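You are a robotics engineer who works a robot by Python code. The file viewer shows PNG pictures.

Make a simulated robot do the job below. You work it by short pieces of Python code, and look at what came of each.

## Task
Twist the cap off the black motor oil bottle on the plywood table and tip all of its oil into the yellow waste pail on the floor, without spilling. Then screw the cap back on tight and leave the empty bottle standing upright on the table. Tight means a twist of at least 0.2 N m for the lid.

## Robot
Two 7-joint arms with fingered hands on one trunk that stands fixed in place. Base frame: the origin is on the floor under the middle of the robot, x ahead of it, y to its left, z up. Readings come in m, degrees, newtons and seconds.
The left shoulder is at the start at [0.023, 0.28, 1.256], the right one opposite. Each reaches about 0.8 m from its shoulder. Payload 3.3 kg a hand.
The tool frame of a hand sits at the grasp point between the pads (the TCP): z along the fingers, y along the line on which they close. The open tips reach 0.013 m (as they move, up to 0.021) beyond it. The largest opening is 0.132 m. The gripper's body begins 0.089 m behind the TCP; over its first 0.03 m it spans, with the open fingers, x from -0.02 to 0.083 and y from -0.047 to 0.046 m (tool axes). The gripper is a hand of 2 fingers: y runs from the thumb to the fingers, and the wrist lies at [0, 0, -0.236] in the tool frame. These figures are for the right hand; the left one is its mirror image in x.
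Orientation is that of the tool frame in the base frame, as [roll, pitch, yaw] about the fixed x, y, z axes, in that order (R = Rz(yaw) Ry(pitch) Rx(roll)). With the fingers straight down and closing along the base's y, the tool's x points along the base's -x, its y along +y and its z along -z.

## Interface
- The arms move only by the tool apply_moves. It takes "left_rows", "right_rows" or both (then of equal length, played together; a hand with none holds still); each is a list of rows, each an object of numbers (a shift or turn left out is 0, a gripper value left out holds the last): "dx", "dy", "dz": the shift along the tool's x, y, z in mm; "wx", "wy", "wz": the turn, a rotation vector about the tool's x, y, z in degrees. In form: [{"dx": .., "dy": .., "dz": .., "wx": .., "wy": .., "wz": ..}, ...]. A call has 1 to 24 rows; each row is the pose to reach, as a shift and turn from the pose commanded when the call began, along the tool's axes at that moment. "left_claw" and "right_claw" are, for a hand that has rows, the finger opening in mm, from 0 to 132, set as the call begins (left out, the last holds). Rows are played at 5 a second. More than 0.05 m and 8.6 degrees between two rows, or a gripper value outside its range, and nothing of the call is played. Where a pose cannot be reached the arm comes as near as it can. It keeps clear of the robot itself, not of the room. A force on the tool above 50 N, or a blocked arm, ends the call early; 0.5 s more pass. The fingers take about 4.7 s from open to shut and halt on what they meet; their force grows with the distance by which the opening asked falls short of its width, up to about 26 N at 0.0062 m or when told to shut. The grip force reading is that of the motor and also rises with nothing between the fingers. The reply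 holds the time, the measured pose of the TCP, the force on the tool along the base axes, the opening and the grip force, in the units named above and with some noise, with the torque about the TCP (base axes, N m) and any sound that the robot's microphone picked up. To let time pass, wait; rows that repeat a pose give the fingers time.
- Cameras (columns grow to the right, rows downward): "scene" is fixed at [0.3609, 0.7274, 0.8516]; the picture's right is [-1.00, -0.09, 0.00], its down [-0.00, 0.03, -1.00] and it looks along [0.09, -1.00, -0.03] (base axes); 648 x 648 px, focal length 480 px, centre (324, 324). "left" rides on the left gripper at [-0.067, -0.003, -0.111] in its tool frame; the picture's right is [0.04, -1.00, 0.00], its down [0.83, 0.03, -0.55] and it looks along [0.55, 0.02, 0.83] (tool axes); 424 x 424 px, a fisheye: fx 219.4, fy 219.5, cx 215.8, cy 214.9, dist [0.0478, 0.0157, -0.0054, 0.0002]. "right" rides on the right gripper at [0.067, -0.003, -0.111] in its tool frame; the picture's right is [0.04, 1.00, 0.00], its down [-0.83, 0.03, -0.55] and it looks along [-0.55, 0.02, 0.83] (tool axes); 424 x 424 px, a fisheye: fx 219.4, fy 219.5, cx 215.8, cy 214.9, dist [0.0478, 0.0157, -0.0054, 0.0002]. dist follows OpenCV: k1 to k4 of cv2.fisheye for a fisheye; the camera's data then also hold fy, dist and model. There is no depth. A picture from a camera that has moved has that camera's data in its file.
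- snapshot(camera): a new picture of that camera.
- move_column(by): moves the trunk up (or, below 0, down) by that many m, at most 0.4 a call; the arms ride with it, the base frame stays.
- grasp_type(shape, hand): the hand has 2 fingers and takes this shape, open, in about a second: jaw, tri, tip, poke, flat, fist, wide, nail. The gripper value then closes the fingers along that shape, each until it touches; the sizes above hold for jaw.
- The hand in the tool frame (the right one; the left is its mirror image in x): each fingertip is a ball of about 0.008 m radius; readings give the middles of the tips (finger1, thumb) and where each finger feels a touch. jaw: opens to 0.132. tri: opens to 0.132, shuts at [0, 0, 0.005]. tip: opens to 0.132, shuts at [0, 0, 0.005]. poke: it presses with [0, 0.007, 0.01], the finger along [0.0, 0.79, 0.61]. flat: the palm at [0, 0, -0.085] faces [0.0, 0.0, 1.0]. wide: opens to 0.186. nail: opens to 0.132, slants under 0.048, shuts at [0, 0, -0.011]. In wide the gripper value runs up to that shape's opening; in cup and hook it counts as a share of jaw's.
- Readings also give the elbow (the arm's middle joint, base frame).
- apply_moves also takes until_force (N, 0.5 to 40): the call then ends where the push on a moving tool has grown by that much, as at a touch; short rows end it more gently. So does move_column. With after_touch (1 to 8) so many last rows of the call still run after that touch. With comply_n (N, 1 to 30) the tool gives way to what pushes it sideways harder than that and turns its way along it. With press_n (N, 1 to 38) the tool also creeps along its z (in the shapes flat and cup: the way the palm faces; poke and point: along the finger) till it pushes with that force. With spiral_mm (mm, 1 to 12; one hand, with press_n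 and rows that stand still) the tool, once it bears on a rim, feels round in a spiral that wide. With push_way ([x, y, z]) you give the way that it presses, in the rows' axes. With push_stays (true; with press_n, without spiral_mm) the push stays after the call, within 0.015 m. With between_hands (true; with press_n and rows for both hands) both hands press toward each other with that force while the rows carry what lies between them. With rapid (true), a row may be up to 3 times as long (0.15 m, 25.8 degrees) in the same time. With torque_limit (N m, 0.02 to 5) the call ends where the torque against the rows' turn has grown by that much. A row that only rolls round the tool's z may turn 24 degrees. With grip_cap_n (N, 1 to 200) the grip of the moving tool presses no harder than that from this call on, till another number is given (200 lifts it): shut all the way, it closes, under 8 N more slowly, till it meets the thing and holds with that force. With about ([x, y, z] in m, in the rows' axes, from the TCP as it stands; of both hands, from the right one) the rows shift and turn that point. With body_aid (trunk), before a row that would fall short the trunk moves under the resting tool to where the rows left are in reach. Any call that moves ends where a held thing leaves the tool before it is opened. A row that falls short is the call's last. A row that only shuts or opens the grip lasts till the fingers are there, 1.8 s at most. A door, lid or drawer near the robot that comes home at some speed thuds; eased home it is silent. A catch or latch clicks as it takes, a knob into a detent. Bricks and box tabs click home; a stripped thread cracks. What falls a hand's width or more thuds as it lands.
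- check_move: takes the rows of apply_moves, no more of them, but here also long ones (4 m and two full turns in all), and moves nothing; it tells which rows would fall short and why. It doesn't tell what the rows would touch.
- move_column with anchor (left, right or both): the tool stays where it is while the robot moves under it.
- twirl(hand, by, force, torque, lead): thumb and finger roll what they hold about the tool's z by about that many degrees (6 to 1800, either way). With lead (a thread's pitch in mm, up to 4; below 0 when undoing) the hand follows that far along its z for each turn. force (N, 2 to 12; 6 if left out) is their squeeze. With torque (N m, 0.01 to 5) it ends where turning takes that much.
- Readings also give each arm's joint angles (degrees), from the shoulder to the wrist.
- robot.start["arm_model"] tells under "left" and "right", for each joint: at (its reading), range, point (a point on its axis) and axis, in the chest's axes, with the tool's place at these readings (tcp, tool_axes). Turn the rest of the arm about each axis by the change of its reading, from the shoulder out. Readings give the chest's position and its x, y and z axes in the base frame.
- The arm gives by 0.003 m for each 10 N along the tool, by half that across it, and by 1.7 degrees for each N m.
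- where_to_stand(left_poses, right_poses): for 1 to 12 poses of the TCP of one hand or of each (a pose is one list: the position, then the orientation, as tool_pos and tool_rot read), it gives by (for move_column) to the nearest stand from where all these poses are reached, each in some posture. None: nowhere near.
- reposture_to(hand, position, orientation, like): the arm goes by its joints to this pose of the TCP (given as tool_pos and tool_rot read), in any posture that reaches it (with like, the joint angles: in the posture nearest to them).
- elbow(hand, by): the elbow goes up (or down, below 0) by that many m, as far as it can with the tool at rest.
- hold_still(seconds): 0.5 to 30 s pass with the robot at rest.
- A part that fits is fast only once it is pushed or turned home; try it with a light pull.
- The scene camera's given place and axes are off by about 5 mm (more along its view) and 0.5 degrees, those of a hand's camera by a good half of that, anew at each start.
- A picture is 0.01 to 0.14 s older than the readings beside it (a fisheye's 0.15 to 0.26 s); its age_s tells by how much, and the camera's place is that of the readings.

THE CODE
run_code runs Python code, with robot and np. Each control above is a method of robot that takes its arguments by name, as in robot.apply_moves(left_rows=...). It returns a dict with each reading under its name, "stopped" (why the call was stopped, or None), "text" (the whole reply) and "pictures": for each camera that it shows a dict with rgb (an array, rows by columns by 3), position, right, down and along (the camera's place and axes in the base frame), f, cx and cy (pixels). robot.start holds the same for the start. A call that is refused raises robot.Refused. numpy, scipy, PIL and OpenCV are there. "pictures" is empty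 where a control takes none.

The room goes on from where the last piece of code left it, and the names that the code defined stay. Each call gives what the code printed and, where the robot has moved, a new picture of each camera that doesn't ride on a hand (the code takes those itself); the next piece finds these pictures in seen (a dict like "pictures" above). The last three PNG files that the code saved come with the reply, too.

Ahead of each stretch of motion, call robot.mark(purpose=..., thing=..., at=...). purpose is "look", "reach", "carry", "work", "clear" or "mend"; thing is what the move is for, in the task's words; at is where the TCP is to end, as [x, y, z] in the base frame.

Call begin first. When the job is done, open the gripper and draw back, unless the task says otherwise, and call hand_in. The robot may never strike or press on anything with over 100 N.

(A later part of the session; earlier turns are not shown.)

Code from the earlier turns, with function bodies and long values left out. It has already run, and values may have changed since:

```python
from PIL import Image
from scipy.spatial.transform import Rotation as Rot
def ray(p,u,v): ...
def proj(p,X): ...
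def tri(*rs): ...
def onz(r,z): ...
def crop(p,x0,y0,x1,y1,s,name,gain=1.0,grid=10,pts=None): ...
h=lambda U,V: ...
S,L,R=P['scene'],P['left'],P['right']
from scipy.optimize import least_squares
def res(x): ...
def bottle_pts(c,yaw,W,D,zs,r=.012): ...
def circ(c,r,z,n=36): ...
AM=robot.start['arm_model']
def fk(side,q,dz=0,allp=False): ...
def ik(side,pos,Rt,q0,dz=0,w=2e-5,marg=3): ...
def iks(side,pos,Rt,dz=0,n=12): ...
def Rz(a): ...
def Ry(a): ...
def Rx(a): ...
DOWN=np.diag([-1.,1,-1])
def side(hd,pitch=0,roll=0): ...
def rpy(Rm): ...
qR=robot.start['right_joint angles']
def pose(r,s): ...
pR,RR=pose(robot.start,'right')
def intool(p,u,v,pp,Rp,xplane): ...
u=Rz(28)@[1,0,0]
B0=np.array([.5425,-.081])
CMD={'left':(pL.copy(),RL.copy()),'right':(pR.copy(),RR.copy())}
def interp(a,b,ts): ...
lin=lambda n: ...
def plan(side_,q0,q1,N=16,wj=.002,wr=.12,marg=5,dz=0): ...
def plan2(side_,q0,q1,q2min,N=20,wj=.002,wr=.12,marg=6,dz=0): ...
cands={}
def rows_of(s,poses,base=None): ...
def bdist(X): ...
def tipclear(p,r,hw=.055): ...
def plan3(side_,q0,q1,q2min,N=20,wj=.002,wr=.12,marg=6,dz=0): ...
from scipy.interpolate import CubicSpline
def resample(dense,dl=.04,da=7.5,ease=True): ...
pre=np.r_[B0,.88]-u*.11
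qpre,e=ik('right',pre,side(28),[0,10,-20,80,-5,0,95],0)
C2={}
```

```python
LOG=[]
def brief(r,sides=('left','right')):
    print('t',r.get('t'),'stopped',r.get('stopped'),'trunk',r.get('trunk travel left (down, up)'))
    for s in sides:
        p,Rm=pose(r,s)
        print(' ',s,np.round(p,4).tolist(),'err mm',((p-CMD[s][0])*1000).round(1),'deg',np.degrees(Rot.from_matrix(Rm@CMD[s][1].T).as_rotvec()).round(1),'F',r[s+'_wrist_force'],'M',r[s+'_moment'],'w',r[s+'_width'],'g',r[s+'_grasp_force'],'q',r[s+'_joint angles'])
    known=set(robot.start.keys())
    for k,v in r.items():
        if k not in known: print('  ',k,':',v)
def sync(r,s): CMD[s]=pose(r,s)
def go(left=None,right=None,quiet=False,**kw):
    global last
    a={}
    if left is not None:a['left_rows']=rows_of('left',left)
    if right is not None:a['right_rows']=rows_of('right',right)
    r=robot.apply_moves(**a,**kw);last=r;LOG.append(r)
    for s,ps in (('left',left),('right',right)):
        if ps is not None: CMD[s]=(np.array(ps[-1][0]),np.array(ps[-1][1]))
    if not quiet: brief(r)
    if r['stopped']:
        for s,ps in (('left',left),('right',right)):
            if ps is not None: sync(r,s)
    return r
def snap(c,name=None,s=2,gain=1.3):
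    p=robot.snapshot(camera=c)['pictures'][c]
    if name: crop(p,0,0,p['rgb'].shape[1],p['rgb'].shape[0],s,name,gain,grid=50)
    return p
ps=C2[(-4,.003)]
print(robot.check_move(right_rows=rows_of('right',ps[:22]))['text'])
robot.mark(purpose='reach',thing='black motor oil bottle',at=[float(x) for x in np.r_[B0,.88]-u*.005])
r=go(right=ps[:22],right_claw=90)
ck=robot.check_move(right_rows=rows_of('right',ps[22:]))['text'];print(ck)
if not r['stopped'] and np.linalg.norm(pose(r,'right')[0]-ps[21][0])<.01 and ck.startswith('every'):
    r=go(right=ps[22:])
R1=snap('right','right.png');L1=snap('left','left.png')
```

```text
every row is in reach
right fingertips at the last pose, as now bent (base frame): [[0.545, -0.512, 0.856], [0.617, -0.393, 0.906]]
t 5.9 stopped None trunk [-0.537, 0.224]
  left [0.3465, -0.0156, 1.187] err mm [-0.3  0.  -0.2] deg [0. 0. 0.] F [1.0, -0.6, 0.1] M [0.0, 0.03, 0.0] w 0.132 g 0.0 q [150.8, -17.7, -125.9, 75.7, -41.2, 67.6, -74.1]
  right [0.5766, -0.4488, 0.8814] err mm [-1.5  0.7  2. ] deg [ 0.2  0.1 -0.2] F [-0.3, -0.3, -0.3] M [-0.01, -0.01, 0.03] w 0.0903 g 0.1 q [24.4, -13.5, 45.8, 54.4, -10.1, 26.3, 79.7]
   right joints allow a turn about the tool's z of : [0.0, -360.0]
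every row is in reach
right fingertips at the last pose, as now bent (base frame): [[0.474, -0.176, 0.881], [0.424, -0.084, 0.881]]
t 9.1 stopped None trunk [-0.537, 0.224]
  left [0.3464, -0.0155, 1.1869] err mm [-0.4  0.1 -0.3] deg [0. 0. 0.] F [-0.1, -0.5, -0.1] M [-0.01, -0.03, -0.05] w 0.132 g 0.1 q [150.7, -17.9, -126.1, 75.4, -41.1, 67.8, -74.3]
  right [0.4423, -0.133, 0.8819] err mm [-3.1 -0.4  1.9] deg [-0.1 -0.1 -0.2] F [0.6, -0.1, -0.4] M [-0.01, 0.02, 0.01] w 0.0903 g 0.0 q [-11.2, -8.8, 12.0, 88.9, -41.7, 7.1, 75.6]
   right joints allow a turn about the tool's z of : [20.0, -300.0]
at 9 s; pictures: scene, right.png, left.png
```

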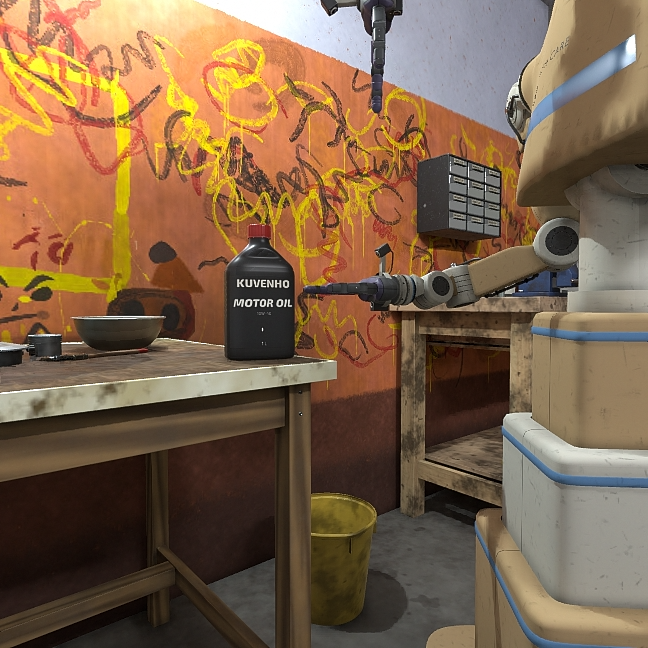

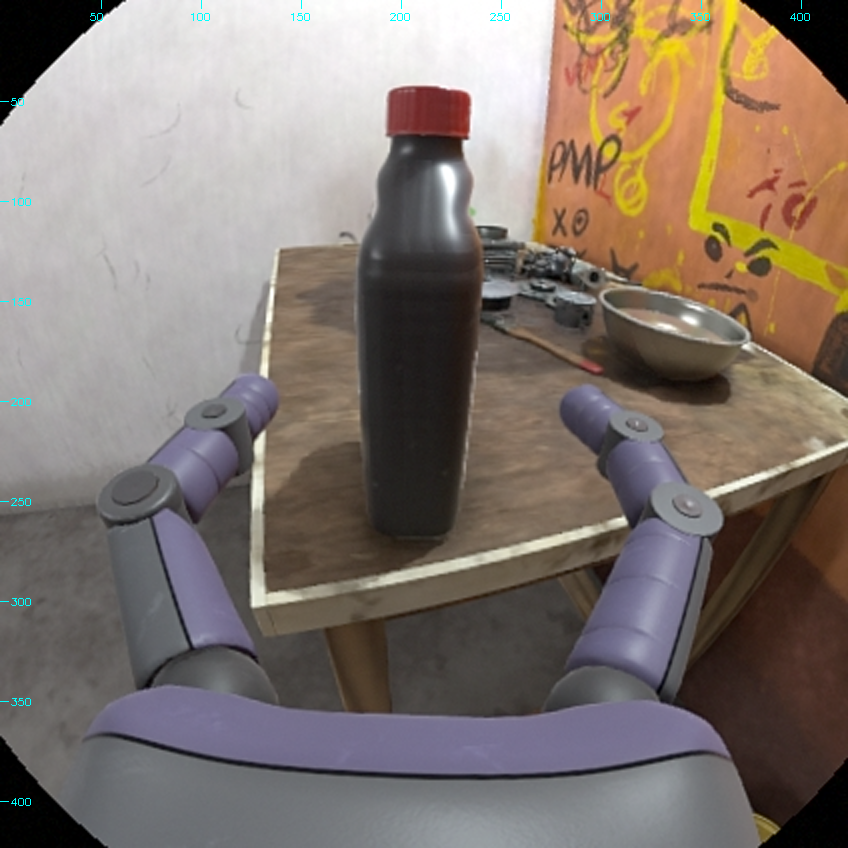

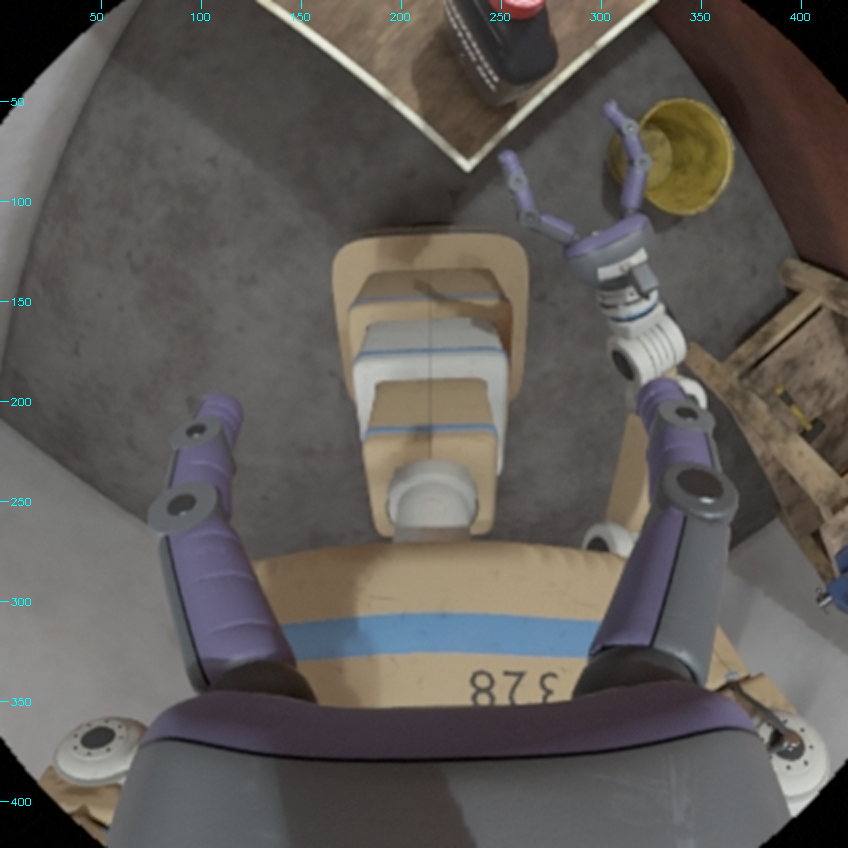

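```python
S1=seen['scene']
crop(R1,170,30,260,150,8,'a.png',1.5)
crop(R1,165,140,255,280,7,'b.png',1.8)
print(tri(ray(R1,214.2,57),ray(S,259,231.5),ray(R,385.3,238.6)))
print(tri(ray(R1,214.2,57),ray(R,385.3,238.6)))
print('corner',tri(ray(R1,125.5,303.5),ray(R,*h(716,271))),tri(ray(R1,125.5,303.5),ray(L,233.3,86)))
pr,Rr=pose(r,'right')
print('tips in R1',proj(R1,np.array(r['right_fingertips'])@Rr.T+pr),'L1',proj(L1,np.array(r['right_fingertips'])@Rr.T+pr),'S',proj(S1,np.array(r['right_fingertips'])@Rr.T+pr))
crop(L1,220,0,340,140,7,'c.png',1.5,pts=proj(L1,np.array(r['right_fingertips'])@Rr.T+pr))
print(r['text'])
```

```text
(array([ 0.544, -0.076,  0.976]), [0.003, 0.0038, 0.0043])
(array([ 0.545, -0.075,  0.974]), [0.003, 0.003])
corner (array([ 0.413, -0.046,  0.745]), [0.0025, 0.0025]) (array([ 0.407, -0.057,  0.765]), [0.0005, 0.0005])
tips in R1 [[296.51  204.579]
 [131.238 198.625]] L1 [[303.736  53.732]
 [252.857  78.312]] S [[308.313 291.283]
 [330.873 289.234]]
t: 9.1
left_tool_pos: [0.3464, -0.0155, 1.1869]
left_tool_rot: [179.9, 0.0, 179.9]
left_wrist_force: [-0.1, -0.5, -0.1]
left_moment: [-0.01, -0.03, -0.05]
left_width: 0.132
left_grasp_force: 0.1
left_shape: jaw
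left_fingertips: [[0.0002, 0.074, 0.005], [-0.0005, -0.0751, 0.0049]]
left_joint angles: [150.7, -17.9, -126.1, 75.4, -41.1, 67.8, -74.3]
left_elbow: [0.173, 0.1708, 1.4835]
right_tool_pos: [0.4423, -0.133, 0.8819]
right_tool_rot: [82.2, -89.9, 125.6]
right_wrist_force: [0.6, -0.1, -0.4]
right_moment: [-0.01, 0.02, 0.01]
right_width: 0.0903
right_grasp_force: 0.0
right_shape: jaw
right_fingertips: [[0.0002, 0.0516, 0.0063], [0.0006, -0.0532, 0.0053]]
right_joint angles: [-11.2, -8.8, 12.0, 88.9, -41.7, 7.1, 75.6]
right_elbow: [-0.0105, -0.2435, 0.9673]
right joints allow a turn about the tool's z of: [20.0, -300.0]
trunk travel left (down, up): [-0.537, 0.224]
chest position: [0.0061, -0.0012, 1.2554]
chest axes: [[0.9999, 0.0, -0.0148], [0.0, 1.0, 0.001], [0.0148, -0.001, 0.9999]]
at 9 s; pictures: a.png, b.png, c.png
```

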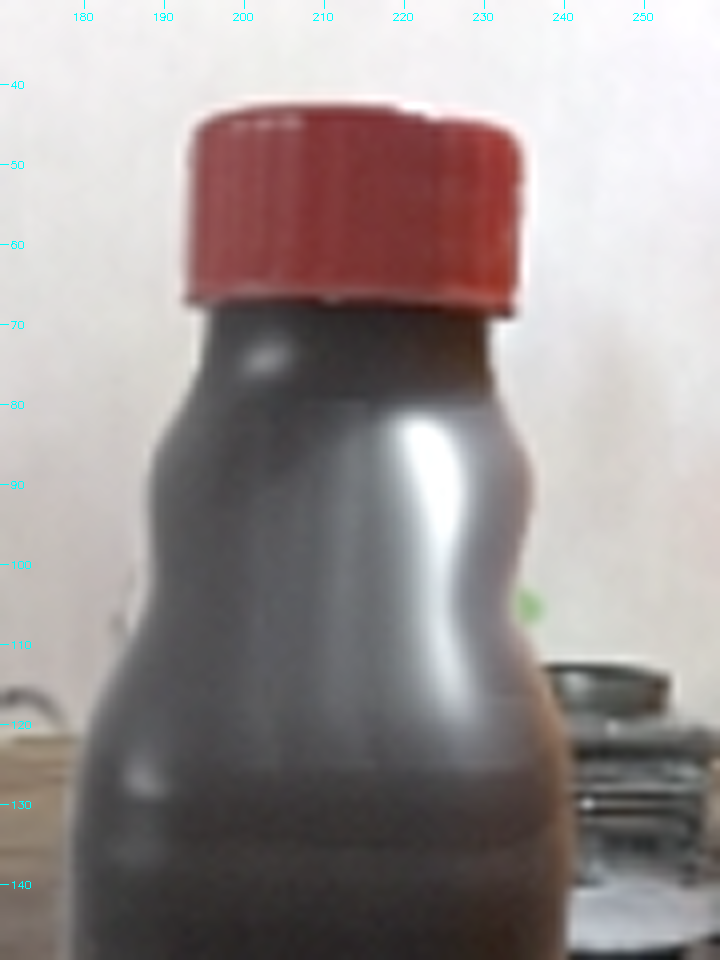

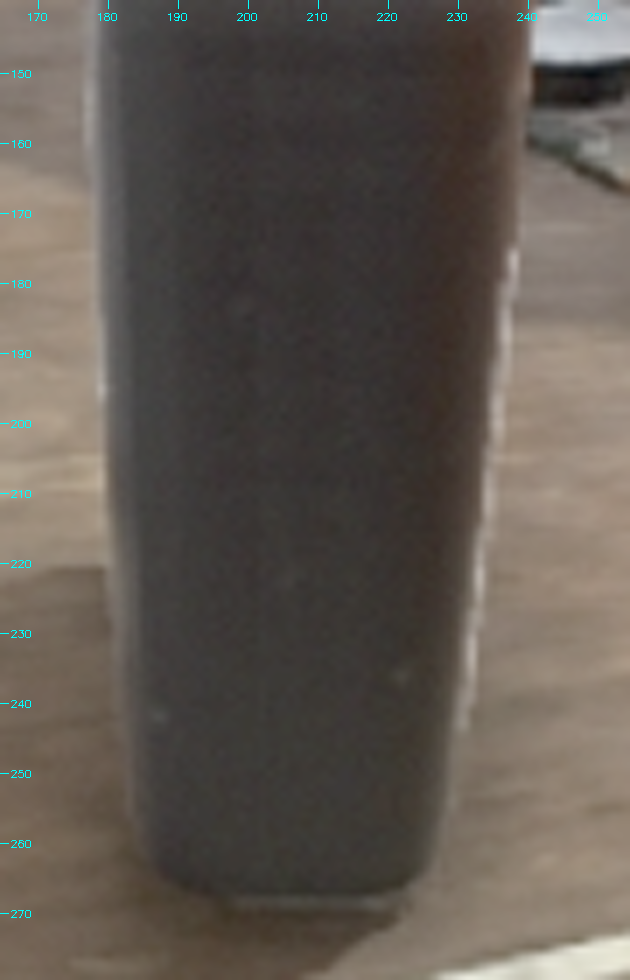

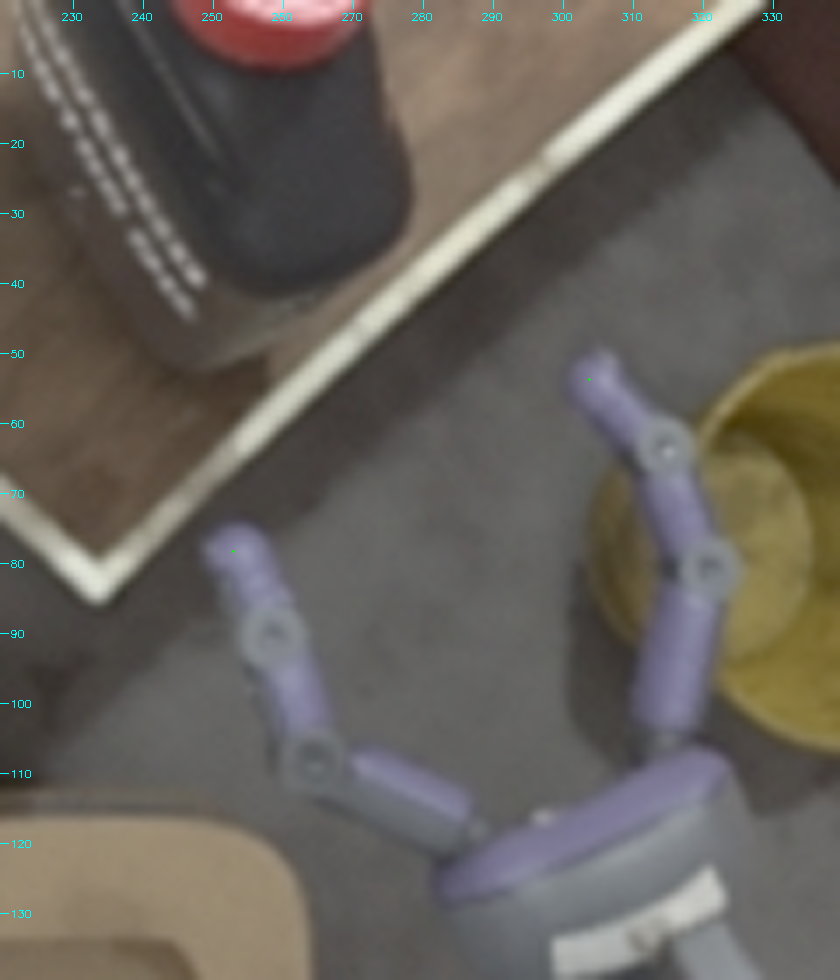

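```python
def tipsW(r,s):
    p,Rm=pose(r,s);return np.array(r[s+'_fingertips'])@Rm.T+p
def sph(p,X,rad,n=24):
    d=X-p['position'];D=np.linalg.norm(d);d/=D;a=np.cross(d,[.3,.2,1]);a/=np.linalg.norm(a);b=np.cross(d,a);t=np.linspace(0,2*np.pi,n,endpoint=False)
    return proj(p,X+rad*(np.outer(np.cos(t),a)+np.outer(np.sin(t),b)))
def tiles(items,name,half=16,s=9,cols=4,gain=1.5):
    ims=[]
    for p,c,pts in items:
        x0=int(c[0])-half;y0=int(c[1])-half
        crop(p,x0,y0,x0+2*half,y0+2*half,s,'/tmp/t.bmp',gain,grid=5,pts=pts);ims.append(np.array(Image.open('/tmp/t.bmp')))
    while len(ims)%cols: ims.append(ims[0]*0)
    Image.fromarray(np.vstack([np.hstack(ims[i:i+cols]) for i in range(0,len(ims),cols)])).save(name)
r1=r
it=[]
for p,rr,s in [(R,robot.start,'right'),(R1,r1,'right'),(L1,r1,'left'),(L1,r1,'right'),(S1,r1,'right'),(S1,r1,'left'),(S,robot.start,'right')]:
    for X in tipsW(rr,s): it.append((p,proj(p,X)[0],sph(p,X,.008)));print(proj(p,X)[0])
tiles(it,'a.png')
```

```text
[327.096 204.945]
[102.536 197.445]
[296.51  204.579]
[131.238 198.625]
[104.699 206.105]
[330.525 197.57 ]
[303.736  53.732]
[252.857  78.312]
[308.313 291.283]
[330.873 289.234]
[378.699  64.537]
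[376.304 109.624]
[346.2   188.979]
[348.757 203.43 ]
at 9 s; pictures: a.png
```

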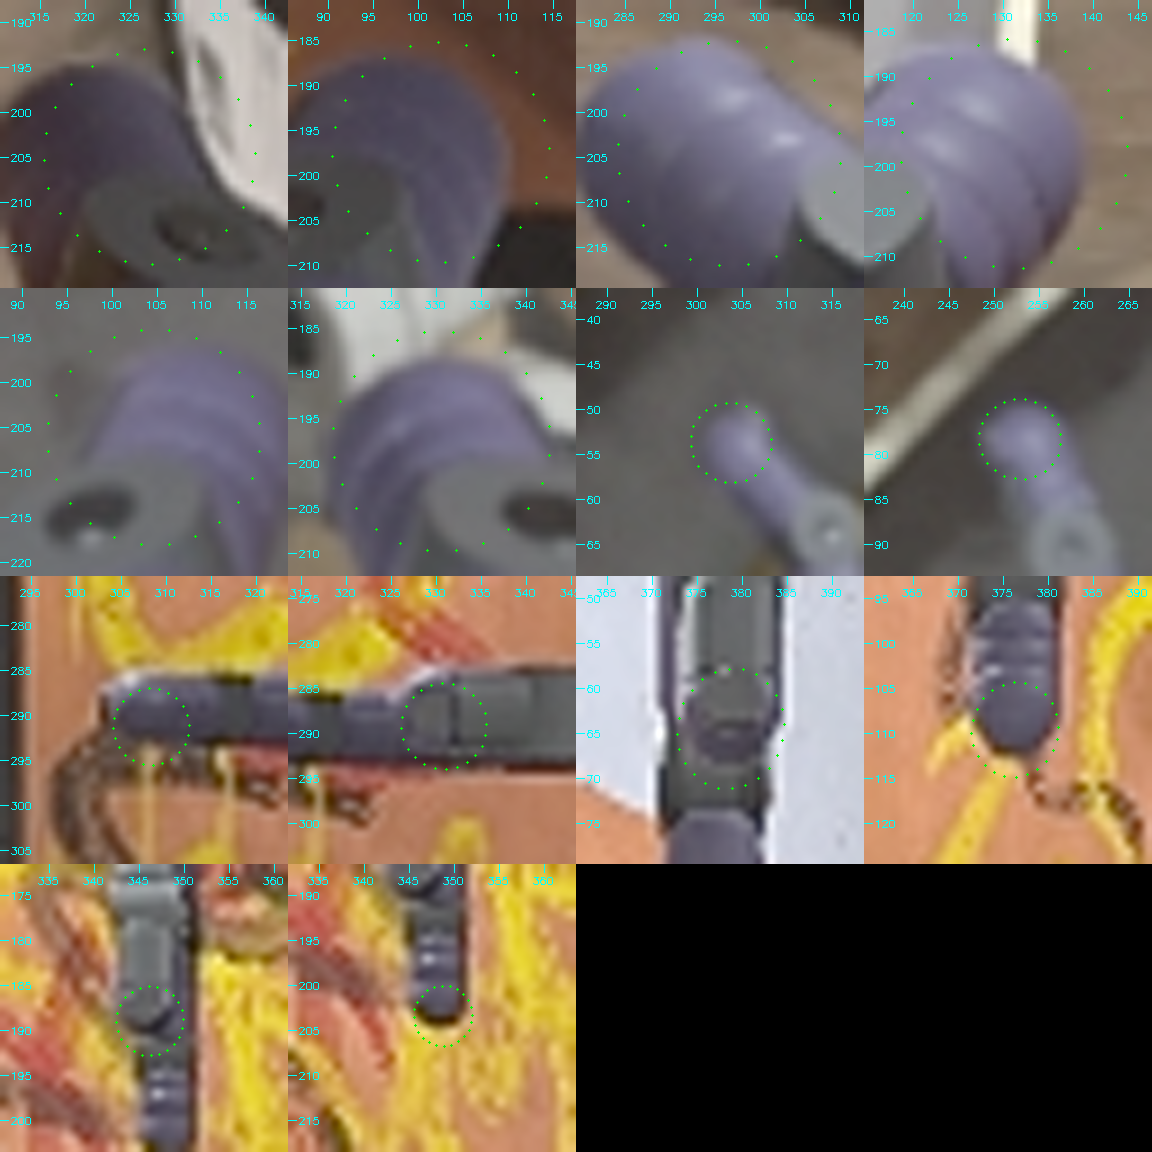

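```python
CAL={'scene':np.zeros(6),'left':np.zeros(6),'right':np.zeros(6)}
def cal(p,name,x=None):
    x=CAL[name] if x is None else x
    A=np.stack([p['right'],p['down'],p['along']],1);A2=A@Rot.from_rotvec(x[3:]).as_matrix()
    q=dict(p);q['position']=p['position']+A@x[:3];q['right'],q['down'],q['along']=A2.T;return q
KN=[]
for n,p,rr,s,obs in [('right',R,robot.start,'right',[(319.6,206),(98.2,198.5)]),('right',R1,r1,'right',[(292.2,204),(126.6,199.2)]),('left',L1,r1,'left',[(109.2,207.8),(330.3,200)]),('left',L1,r1,'right',[(304.6,53.7),(253.2,78.4)]),('scene',S1,r1,'right',[(306.8,289.3),(330,287.6)]),('scene',S1,r1,'left',[(378.3,61.2),(376,107.2)]),('scene',S,robot.start,'right',[(345.8,186.8),(348.3,201.2)])]:
    for X,o in zip(tipsW(rr,s),obs): KN.append((n,p,X,o))
UN={'corner':([.411,-.059,.763],[('scene',S,(336.3,360.8)),('left',L,(233.3,86.5)),('right',R,(357.3,134.8)),('right',R1,(125.5,303.5))]),
'corner2':([.92,-.56,.763],[('scene',S,h(330,677)),('right',R,h(316,562))]),
'capmid':([.543,-.08,.978],[('scene',S,(259,231.7)),('right',R,(385.6,238.7)),('right',R1,(213.8,57.0))])}
def bares(x):
    c={n:x[6*i:6*i+6] for i,n in enumerate(CAL)};o=[]
    for n in c: o+=list(c[n]/(np.r_[.005,.005,.01,[np.radians(.5)]*3] if n=='scene' else np.r_[.003,.003,.005,[np.radians(.3)]*3]))
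    for n,p,X,ob in KN: o+=list((proj(cal(p,n,c[n]),X)[0]-ob)/.8)
    for i,(k,(X0,obs)) in enumerate(UN.items()):
        for n,p,ob in obs: o+=list((proj(cal(p,n,c[n]),x[18+3*i:21+3*i])[0]-ob)/.6)
    return o
s=least_squares(bares,np.r_[np.zeros(18),np.ravel([v[0] for v in UN.values()])],x_scale=.003)
for i,n in enumerate(CAL): CAL[n]=s.x[6*i:6*i+6];print(n,CAL[n][:3]*1000,np.degrees(CAL[n][3:]))
print(s.x[18:].reshape(-1,3).round(4).tolist());print(s.fun.round(1))
capm=s.x[24:27];c=capm[:2]
M=np.vstack([bottle_pts(c,28.5,.113,.052,[.766,.88,.915],r=.016),circ(c,.019,capm[2]+.011),circ(c,.019,capm[2]-.011)])
crop(S,210,210,320,375,6,'a.png',1.6,pts=proj(cal(S,'scene'),M))
crop(R1,150,30,270,280,4,'b.png',1.6,pts=proj(cal(R1,'right'),M))
crop(L,200,0,300,90,9,'c.png',1.6,pts=proj(cal(L,'left'),M))
```

```text
scene [1.362 0.33  2.488] [-0.185  0.028 -0.124]
left [-1.448 -1.59  -2.987] [-0.196 -0.053  0.072]
right [ 3.652 -0.207 -1.413] [0.011 0.003 0.067]
[[0.4091, -0.0572, 0.7614], [0.92, -0.5632, 0.7605], [0.5425, -0.0773, 0.9762]]
[ 0.3  0.1  0.2 -0.4  0.1 -0.2 -0.5 -0.5 -0.6 -0.7 -0.2  0.2  1.2 -0.1 -0.3  0.   0.   0.2  2.2 -1.   0.7 -0.4 -2.2  1.1  0.2  0.2 -0.5  0.3  0.2
 -0.6 -0.6  1.2  0.4  1.   0.7  0.2 -0.1 -0.3  0.   0.3 -0.1 -0.2 -0.1  0.1  0.   0.3  0.2 -0.   0.4 -1.1  0.2  0.6 -0.4  0.4 -0.1 -0.1 -0.  -0.2
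 -0.4 -0.1 -0.3 -0.6 -0.1 -0.3]
at 9 s; pictures: a.png, b.png, c.png
```

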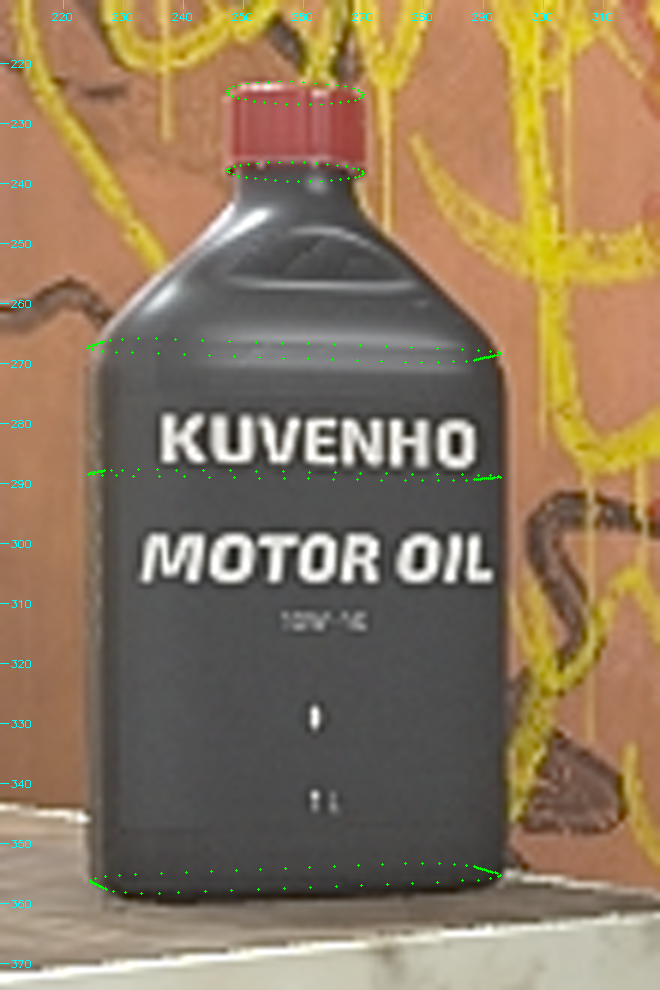

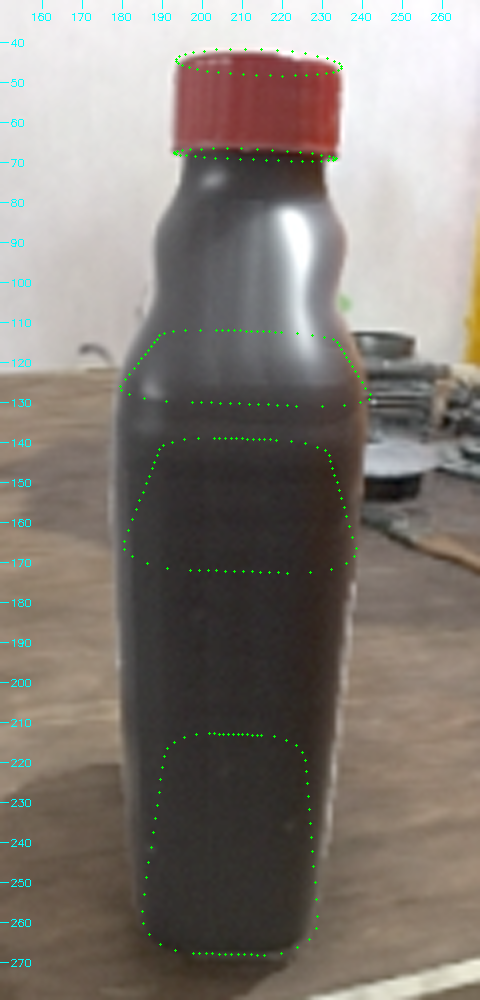

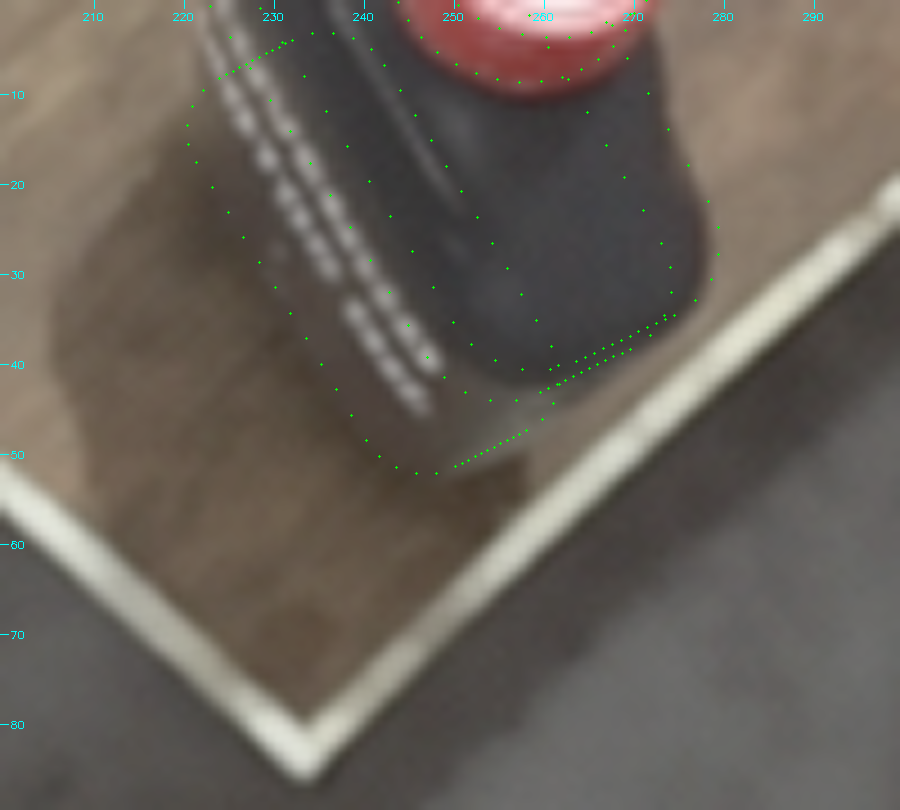

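```python
B0=np.array([.542,-.0772]);TZ=.761
def ease(n): 
    t=lin(n);return t*t*(3-2*t)
g=np.r_[B0,.878]-u*.005
off=CMD['right'][0]-pose(last,'right')[0]
robot.mark(purpose='reach',thing='black motor oil bottle',at=g.tolist())
r=go(right=interp(CMD['right'],(g+off,side(28)),ease(7)),right_claw=76)
R2=snap('right','right.png');L2=snap('left')
crop(L2,190,0,340,140,6,'c.png',1.5,pts=proj(cal(L2,'left'),tipsW(r,'right')))
print(r['right_fingertips'],tipsW(r,'right').mean(0).round(4).tolist())
```

```text
t 11.1 stopped None trunk [-0.537, 0.224]
  left [0.3464, -0.0153, 1.1871] err mm [-0.4  0.3 -0.1] deg [0. 0. 0.] F [-0.6, -0.4, -0.1] M [0.02, 0.04, -0.02] w 0.132 g 0.0 q [150.9, -17.8, -126.0, 75.5, -41.2, 67.8, -74.2]
  right [0.5386, -0.078, 0.877] err mm [-2.1  1.2  0.9] deg [-0.1 -0.1 -0. ] F [0.2, 0.3, -0.8] M [0.01, 0.0, 0.0] w 0.0757 g 0.2 q [8.1, -10.2, 4.2, 65.9, -30.8, 9.7, 71.8]
   right joints allow a turn about the tool's z of : [0.0, -350.0]
[[-0.0003, 0.045, 0.0041], [-0.0008, -0.0463, 0.0053]] [0.5424, -0.0752, 0.8765]
at 11 s; pictures: scene, right.png, c.png
```

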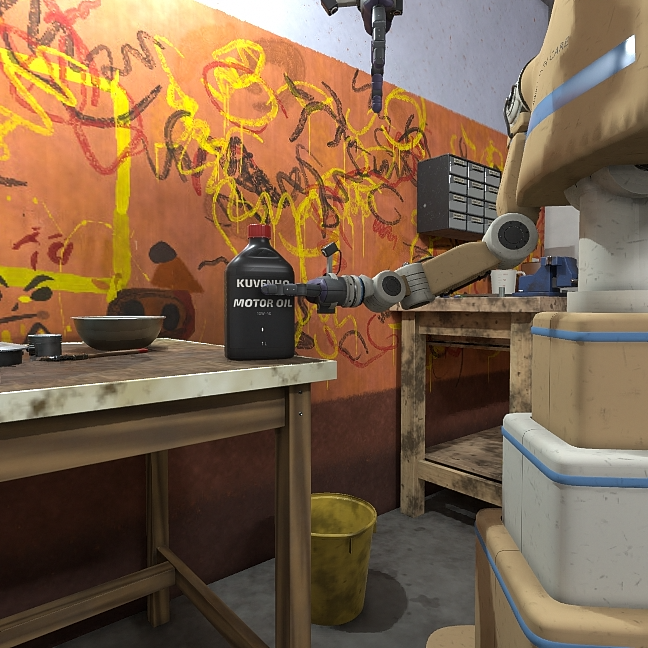

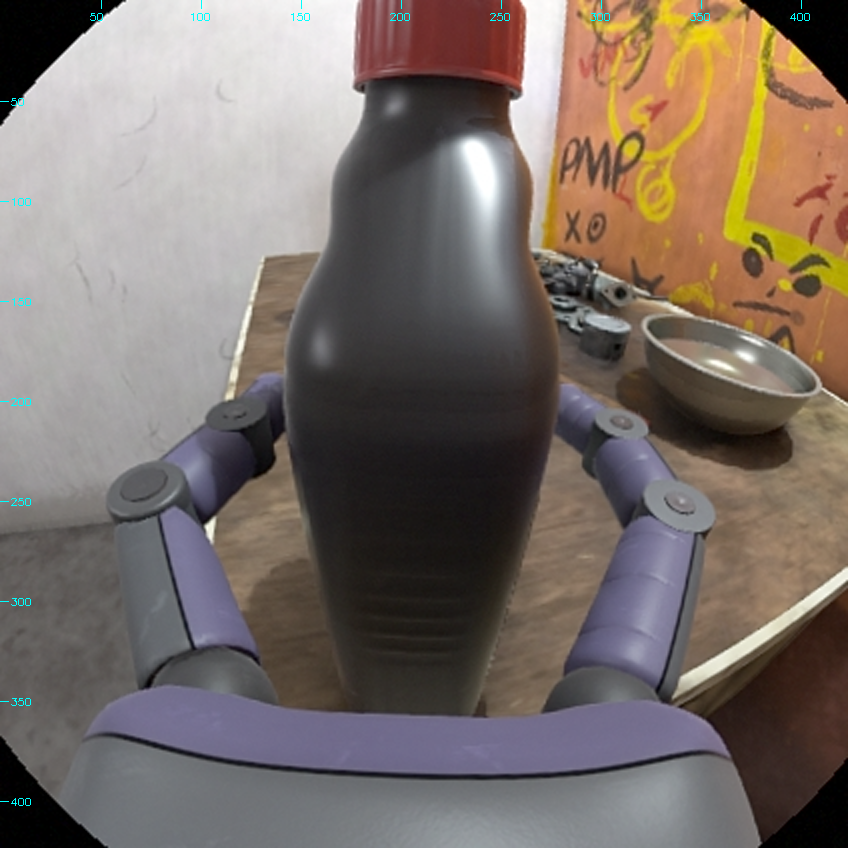

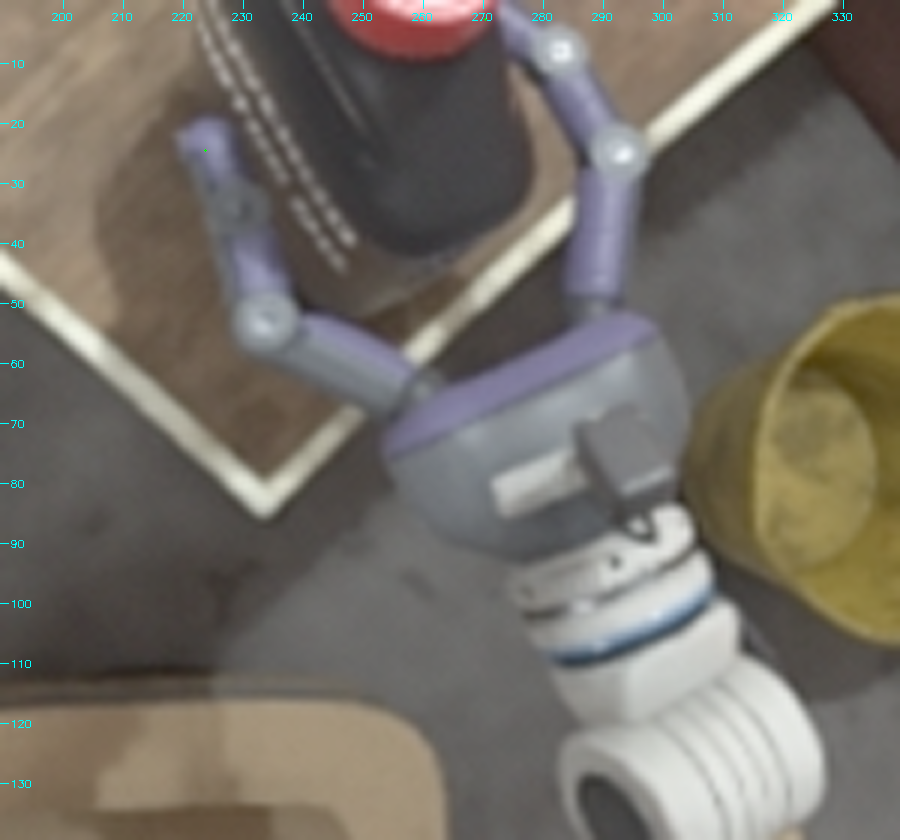

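```python
print('cap bottom ring',tri(ray(cal(R2,'right'),219.0,45.8),ray(cal(R1,'right'),213.3,68.2)))
for p,a,b in [(R2,(177.5,30),(261.5,33)),(R1,(193.2,57),(234.6,58))]:
    d1=ray(p,*a)[1];d2=ray(p,*b)[1];an=np.arccos(d1@d2)/2;print(np.degrees(an),np.linalg.norm(np.r_[B0,.974]-cal(p,'right')['position'])*np.sin(an))
F0=np.mean([x['right_wrist_force'] for x in LOG[-2:]],0)
p,Rm=CMD['right']
r=go(right=[(p+Rm@[0,.0012,0],Rm)]*2,right_claw=0)
print(r['text'])
R3=snap('right','right.png')
```

```text
cap bottom ring (array([ 0.548, -0.074,  0.966]), [0.0001, 0.0001])
9.452382076178083 0.019397839887934733
4.846908800976401 0.019135397315138802
t 12.0 stopped None trunk [-0.537, 0.224]
  left [0.3465, -0.0154, 1.1869] err mm [-0.3  0.2 -0.3] deg [0. 0. 0.] F [-0.9, -0.7, 0.0] M [0.0, -0.01, 0.04] w 0.132 g 0.1 q [150.8, -17.8, -126.0, 75.5, -41.2, 67.8, -74.2]
  right [0.5407, -0.0791, 0.8779] err mm [-0.5  1.1  1.8] deg [-0.1 -0.   0. ] F [-0.3, 0.0, 0.1] M [0.02, 0.03, -0.01] w 0.055 g 0.1 q [8.1, -10.1, 4.3, 66.0, -30.9, 9.6, 71.9]
   right_touch : [[0.0003, 0.0294, 0.0055], [-0.0001, -0.0287, 0.0047]]
   right joints allow a turn about the tool's z of : [0.0, -350.0]
t: 12.0
left_tool_pos: [0.3465, -0.0154, 1.1869]
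left_tool_rot: [179.9, 0.0, 179.9]
left_wrist_force: [-0.9, -0.7, 0.0]
left_moment: [0.0, -0.01, 0.04]
left_width: 0.132
left_grasp_force: 0.1
left_shape: jaw
left_fingertips: [[0.0002, 0.074, 0.005], [-0.0005, -0.0751, 0.0049]]
left_joint angles: [150.8, -17.8, -126.0, 75.5, -41.2, 67.8, -74.2]
left_elbow: [0.173, 0.1708, 1.4835]
right_tool_pos: [0.5407, -0.0791, 0.8779]
right_tool_rot: [88.8, -89.9, 119.2]
right_wrist_force: [-0.3, 0.0, 0.1]
right_moment: [0.02, 0.03, -0.01]
right_width: 0.055
right_grasp_force: 0.1
right_shape: jaw
right_fingertips: [[-0.0003, 0.0366, 0.0049], [0.0001, -0.0361, 0.0057]]
right_touch: [[0.0003, 0.0294, 0.0055], [-0.0001, -0.0287, 0.0047]]
right_joint angles: [8.1, -10.1, 4.3, 66.0, -30.9, 9.6, 71.9]
right_elbow: [0.0878, -0.2297, 0.9759]
right joints allow a turn about the tool's z of: [0.0, -350.0]
trunk travel left (down, up): [-0.537, 0.224]
chest position: [0.0051, -0.0007, 1.254]
chest axes: [[0.9999, 0.0, -0.0155], [0.0, 1.0, 0.0008], [0.0155, -0.0008, 0.9999]]
at 12 s; pictures: scene, right.png
```

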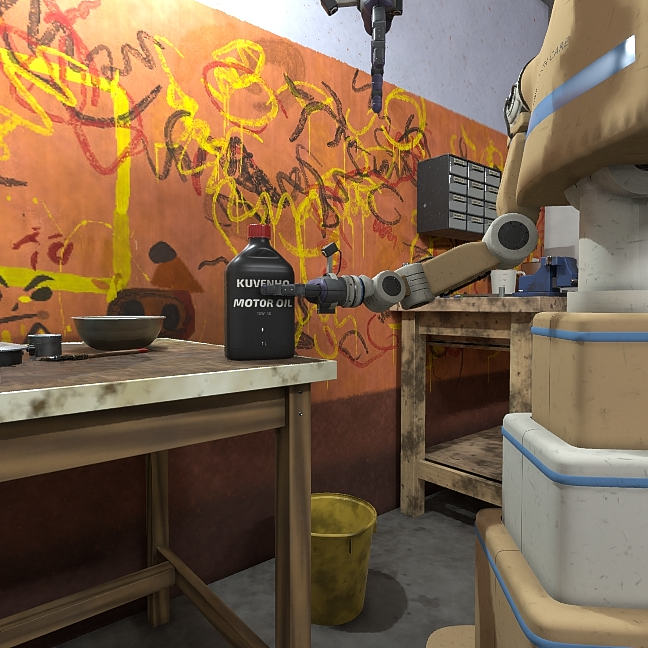

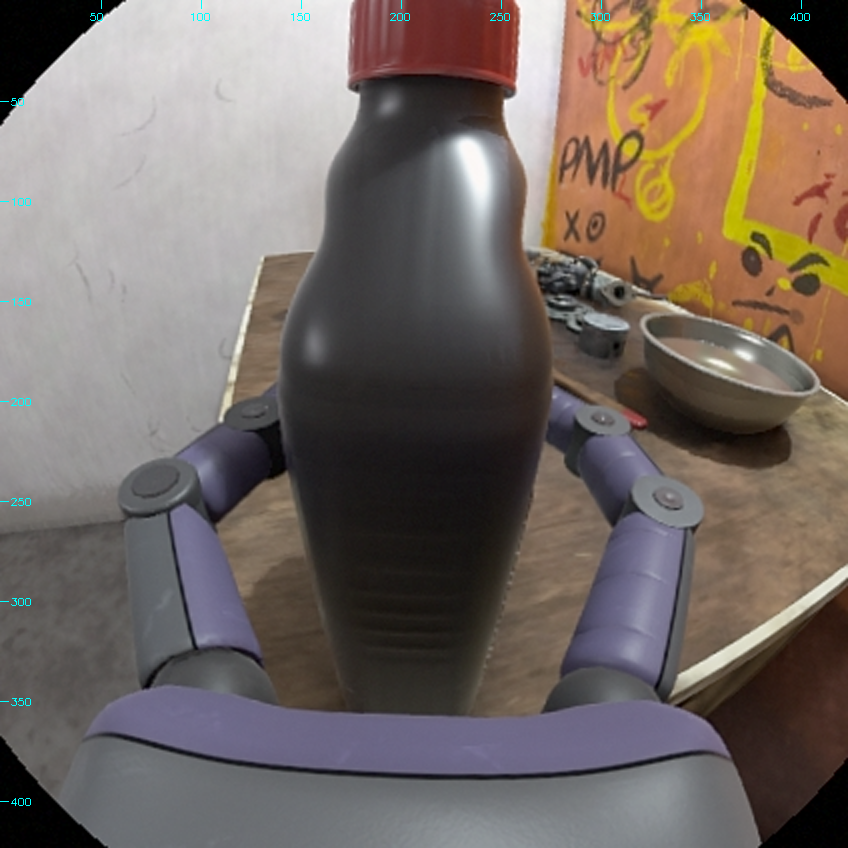

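```python
rs=robot.snapshot(camera='right');print(rs['text'])
W=np.array([.385,.02,.945]);HD=50
pR0,RR0=CMD['right'];GRASP=(pR0.copy(),RR0.copy());GRASPM=pose(last,'right')
def bez(pts,t):
    pts=[np.array(p,float) for p in pts]
    while len(pts)>1: pts=[a*(1-t)+b*t for a,b in zip(pts[:-1],pts[1:])]
    return pts[0]
n=20
carry=[(bez([pR0,pR0+[0,0,.06],np.r_[pR0[:2]*.6+W[:2]*.4,W[2]],W],t),side(28+(HD-28)*t*t)) for t in ease(n)]
capW=W+side(HD)@[.11,0,.005]
lp=interp(CMD['left'],(capW+[0,0,.065],Rz(-85)@DOWN),ease(n))
print(robot.check_move(left_rows=rows_of('left',lp),right_rows=rows_of('right',carry))['text'])
l2=lp[3::4]+[(capW-[0,0,.006],Rz(-85+a)@DOWN) for a in np.arange(0,331,30)]
r2=carry[3::4]+[carry[-1]]*12
print(robot.check_move(left_rows=rows_of('left',l2),right_rows=rows_of('right',r2))['text'])
for dz in [-.45,-.52]:
    q=np.array([10,20,0,60,0,0,80.])
    for a in [0,45,90,135,180]:
        Rm=side(-37,0,-a);mouth=np.array([.472,-.613,np.interp(a,[0,45,90,135,180],[.55,.47,.36,.32,.31])]);p=mouth-Rm@[.107,0,.005]
        q,e=ik('right',p,Rm,q,dz);print(dz,a,p,q.round(0),round(e,4),fk('right',q,dz,True)[2][3])
```

```text
taken
every row is in reach
left fingertips at the last pose, as now bent (base frame): [[0.46, 0.032, 1.115], [0.312, 0.019, 1.115]]
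right fingertips at the last pose, as now bent (base frame): [[0.415, 0.001, 0.946], [0.36, 0.047, 0.945]]
left hand would fall short: row 6 (row 6: the arm would meet the robot's body; short by 0.024 m and 0.0 degrees; another posture of the arm reaches the last pose; with body_aid the robot looks for a place from which the rows are in reach)
left fingertips at the last pose, as now bent (base frame): [[0.453, -0.006, 1.045], [0.318, 0.057, 1.044]]
right fingertips at the last pose, as now bent (base frame): [[0.415, 0.001, 0.946], [0.36, 0.047, 0.945]]
-0.45 0 [ 0.468 -0.61   0.443] [  2.   9.  24.  73.  13.   9. 100.] 0.0 [ 0.056 -0.339  0.521]
-0.45 45 [ 0.422 -0.67   0.394] [ 1. 21. 14. 52. 22. 22. 76.] 0.0 [ 0.053 -0.393  0.537]
-0.45 90 [ 0.404 -0.695  0.36 ] [13. 25. 13. 21. 22. 41. 37.] 0.0001 [ 0.108 -0.408  0.556]
-0.45 135 [ 0.422 -0.67   0.396] [ 2. 28. -5. 48. 38. 17.  2.] 0.0 [ 0.057 -0.413  0.547]
-0.45 180 [ 0.468 -0.61   0.417] [  6.  29. -22.  57.  49.   1. -43.] 0.0 [ 0.072 -0.411  0.548]
-0.52 0 [ 0.468 -0.61   0.443] [-1. 10. 23. 91. 13. -6. 99.] 0.0 [ 0.04  -0.344  0.45 ]
-0.52 45 [ 0.422 -0.67   0.394] [-8. 24. 17. 77. 20.  5. 73.] 0.0 [ 0.01  -0.404  0.471]
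-0.52 90 [ 0.404 -0.695  0.36 ] [-7. 31.  5. 62. 31. 12. 43.] 0.0 [ 0.018 -0.431  0.485]
-0.52 135 [ 0.422 -0.67   0.396] [-9. 38. -8. 74. 41. -3.  2.] 0.0 [ 0.011 -0.457  0.502]
-0.52 180 [ 0.468 -0.61   0.417] [ -0.  39. -23.  80.  51. -15. -48.] 0.0 [ 0.044 -0.455  0.502]
at 12 s; pictures: scene
```

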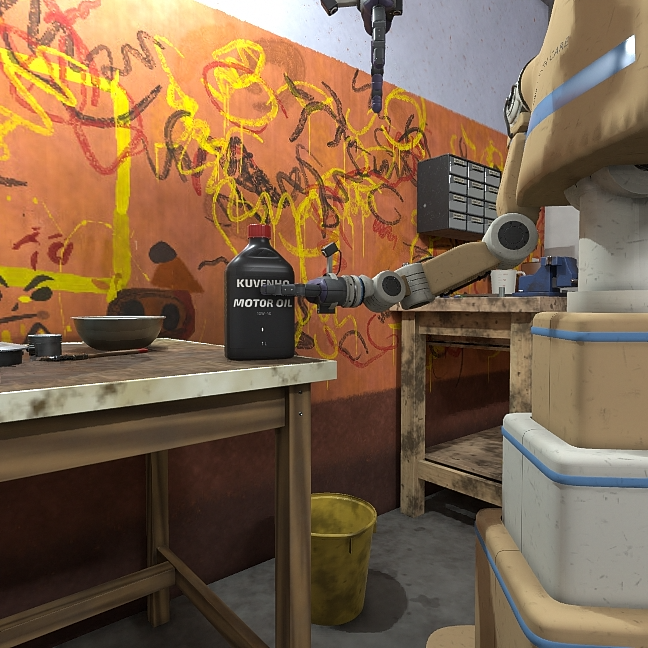

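```python
def mk(W,HD,n=20,yaw=-85):
    W=np.array(W)
    carry=[(bez([pR0,pR0+[0,0,.06],np.r_[pR0[:2]*.6+W[:2]*.4,W[2]],W],t),side(28+(HD-28)*t*t)) for t in ease(n)]
    capW=W+side(HD)@[.11,0,.005]
    lp=interp(CMD['left'],(capW+[0,0,.05],Rz(yaw)@DOWN),ease(n))
    return carry,lp,capW
for W,HD in [((.385,.02,.945),50),((.385,.05,.945),50),((.385,.05,.97),50),((.385,.05,.97),60),((.385,.02,.99),50),((.37,.03,.97),55)]:
    carry,lp,capW=mk(W,HD)
    l2=lp[3::4]+[(capW+[0,0,z],Rz(-85)@DOWN) for z in [.035,.02,.005,-.01]]+[(capW-[0,0,.006],Rz(-85+a)@DOWN) for a in np.arange(0,331,30)]
    r2=carry[3::4]+[carry[-1]]*16
    print(W,HD,robot.check_move(left_rows=rows_of('left',l2),right_rows=rows_of('right',r2))['text'].split('\nleft fing')[0])
```

```text
(0.385, 0.02, 0.945) 50 left hand would fall short: row 8 (row 8: the arm would meet the robot's body; short by 0.014 m and 0.0 degrees; another posture of the arm reaches the last pose; with body_aid the robot looks for a place from which the rows are in reach)
(0.385, 0.05, 0.945) 50 every row is in reach
(0.385, 0.05, 0.97) 50 every row is in reach
(0.385, 0.05, 0.97) 60 every row is in reach
(0.385, 0.02, 0.99) 50 every row is in reach
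(0.37, 0.03, 0.97) 55 every row is in reach
at 12 s; pictures: scene
```

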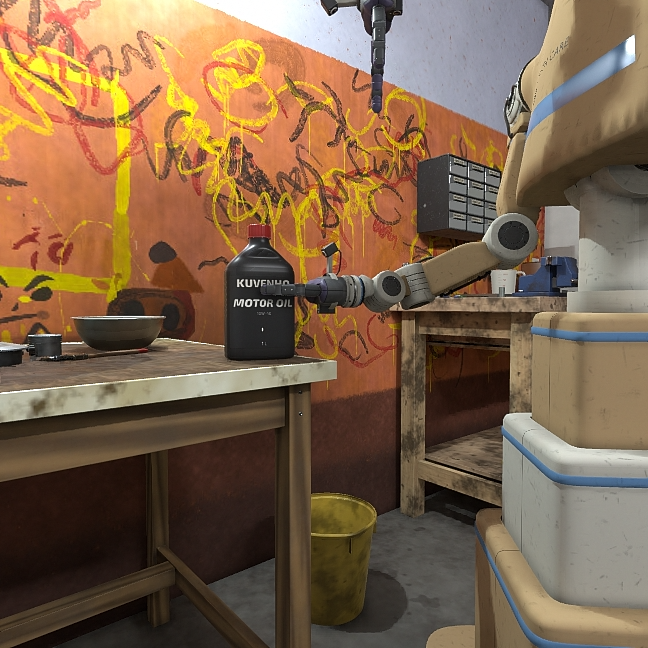

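```python
W=np.array([.385,.05,.97]);HD=55
robot.mark(purpose='carry',thing='black motor oil bottle',at=W.tolist())
r=go(right=[(pR0+[0,0,z],RR0) for z in [0,.003,.009,.017,.025]])
print(r['right_fingertips'])
R4=snap('right','right.png')
```

```text
t 13.5 stopped None trunk [-0.537, 0.224]
  left [0.3465, -0.0155, 1.187] err mm [-0.3  0.1 -0.2] deg [0. 0. 0.] F [0.0, 0.4, 0.3] M [-0.03, 0.0, 0.01] w 0.132 g 0.0 q [150.8, -17.8, -125.9, 75.6, -41.2, 67.6, -74.2]
  right [0.5404, -0.0794, 0.9025] err mm [-0.8  0.8  1.4] deg [-0.1  0.  -0.1] F [-0.1, 0.6, -3.8] M [0.01, -0.01, 0.01] w 0.0514 g 26.0 q [6.2, -10.2, 2.7, 74.1, -29.2, 4.4, 75.4]
   right_touch : [[0.0001, 0.0294, 0.0043], [-0.0005, -0.0283, 0.0043]]
   right joints allow a turn about the tool's z of : [0.0, -340.0]
[[-0.0002, 0.0348, 0.0046], [-0.0005, -0.0327, 0.0041]]
at 14 s; pictures: scene, right.png
```

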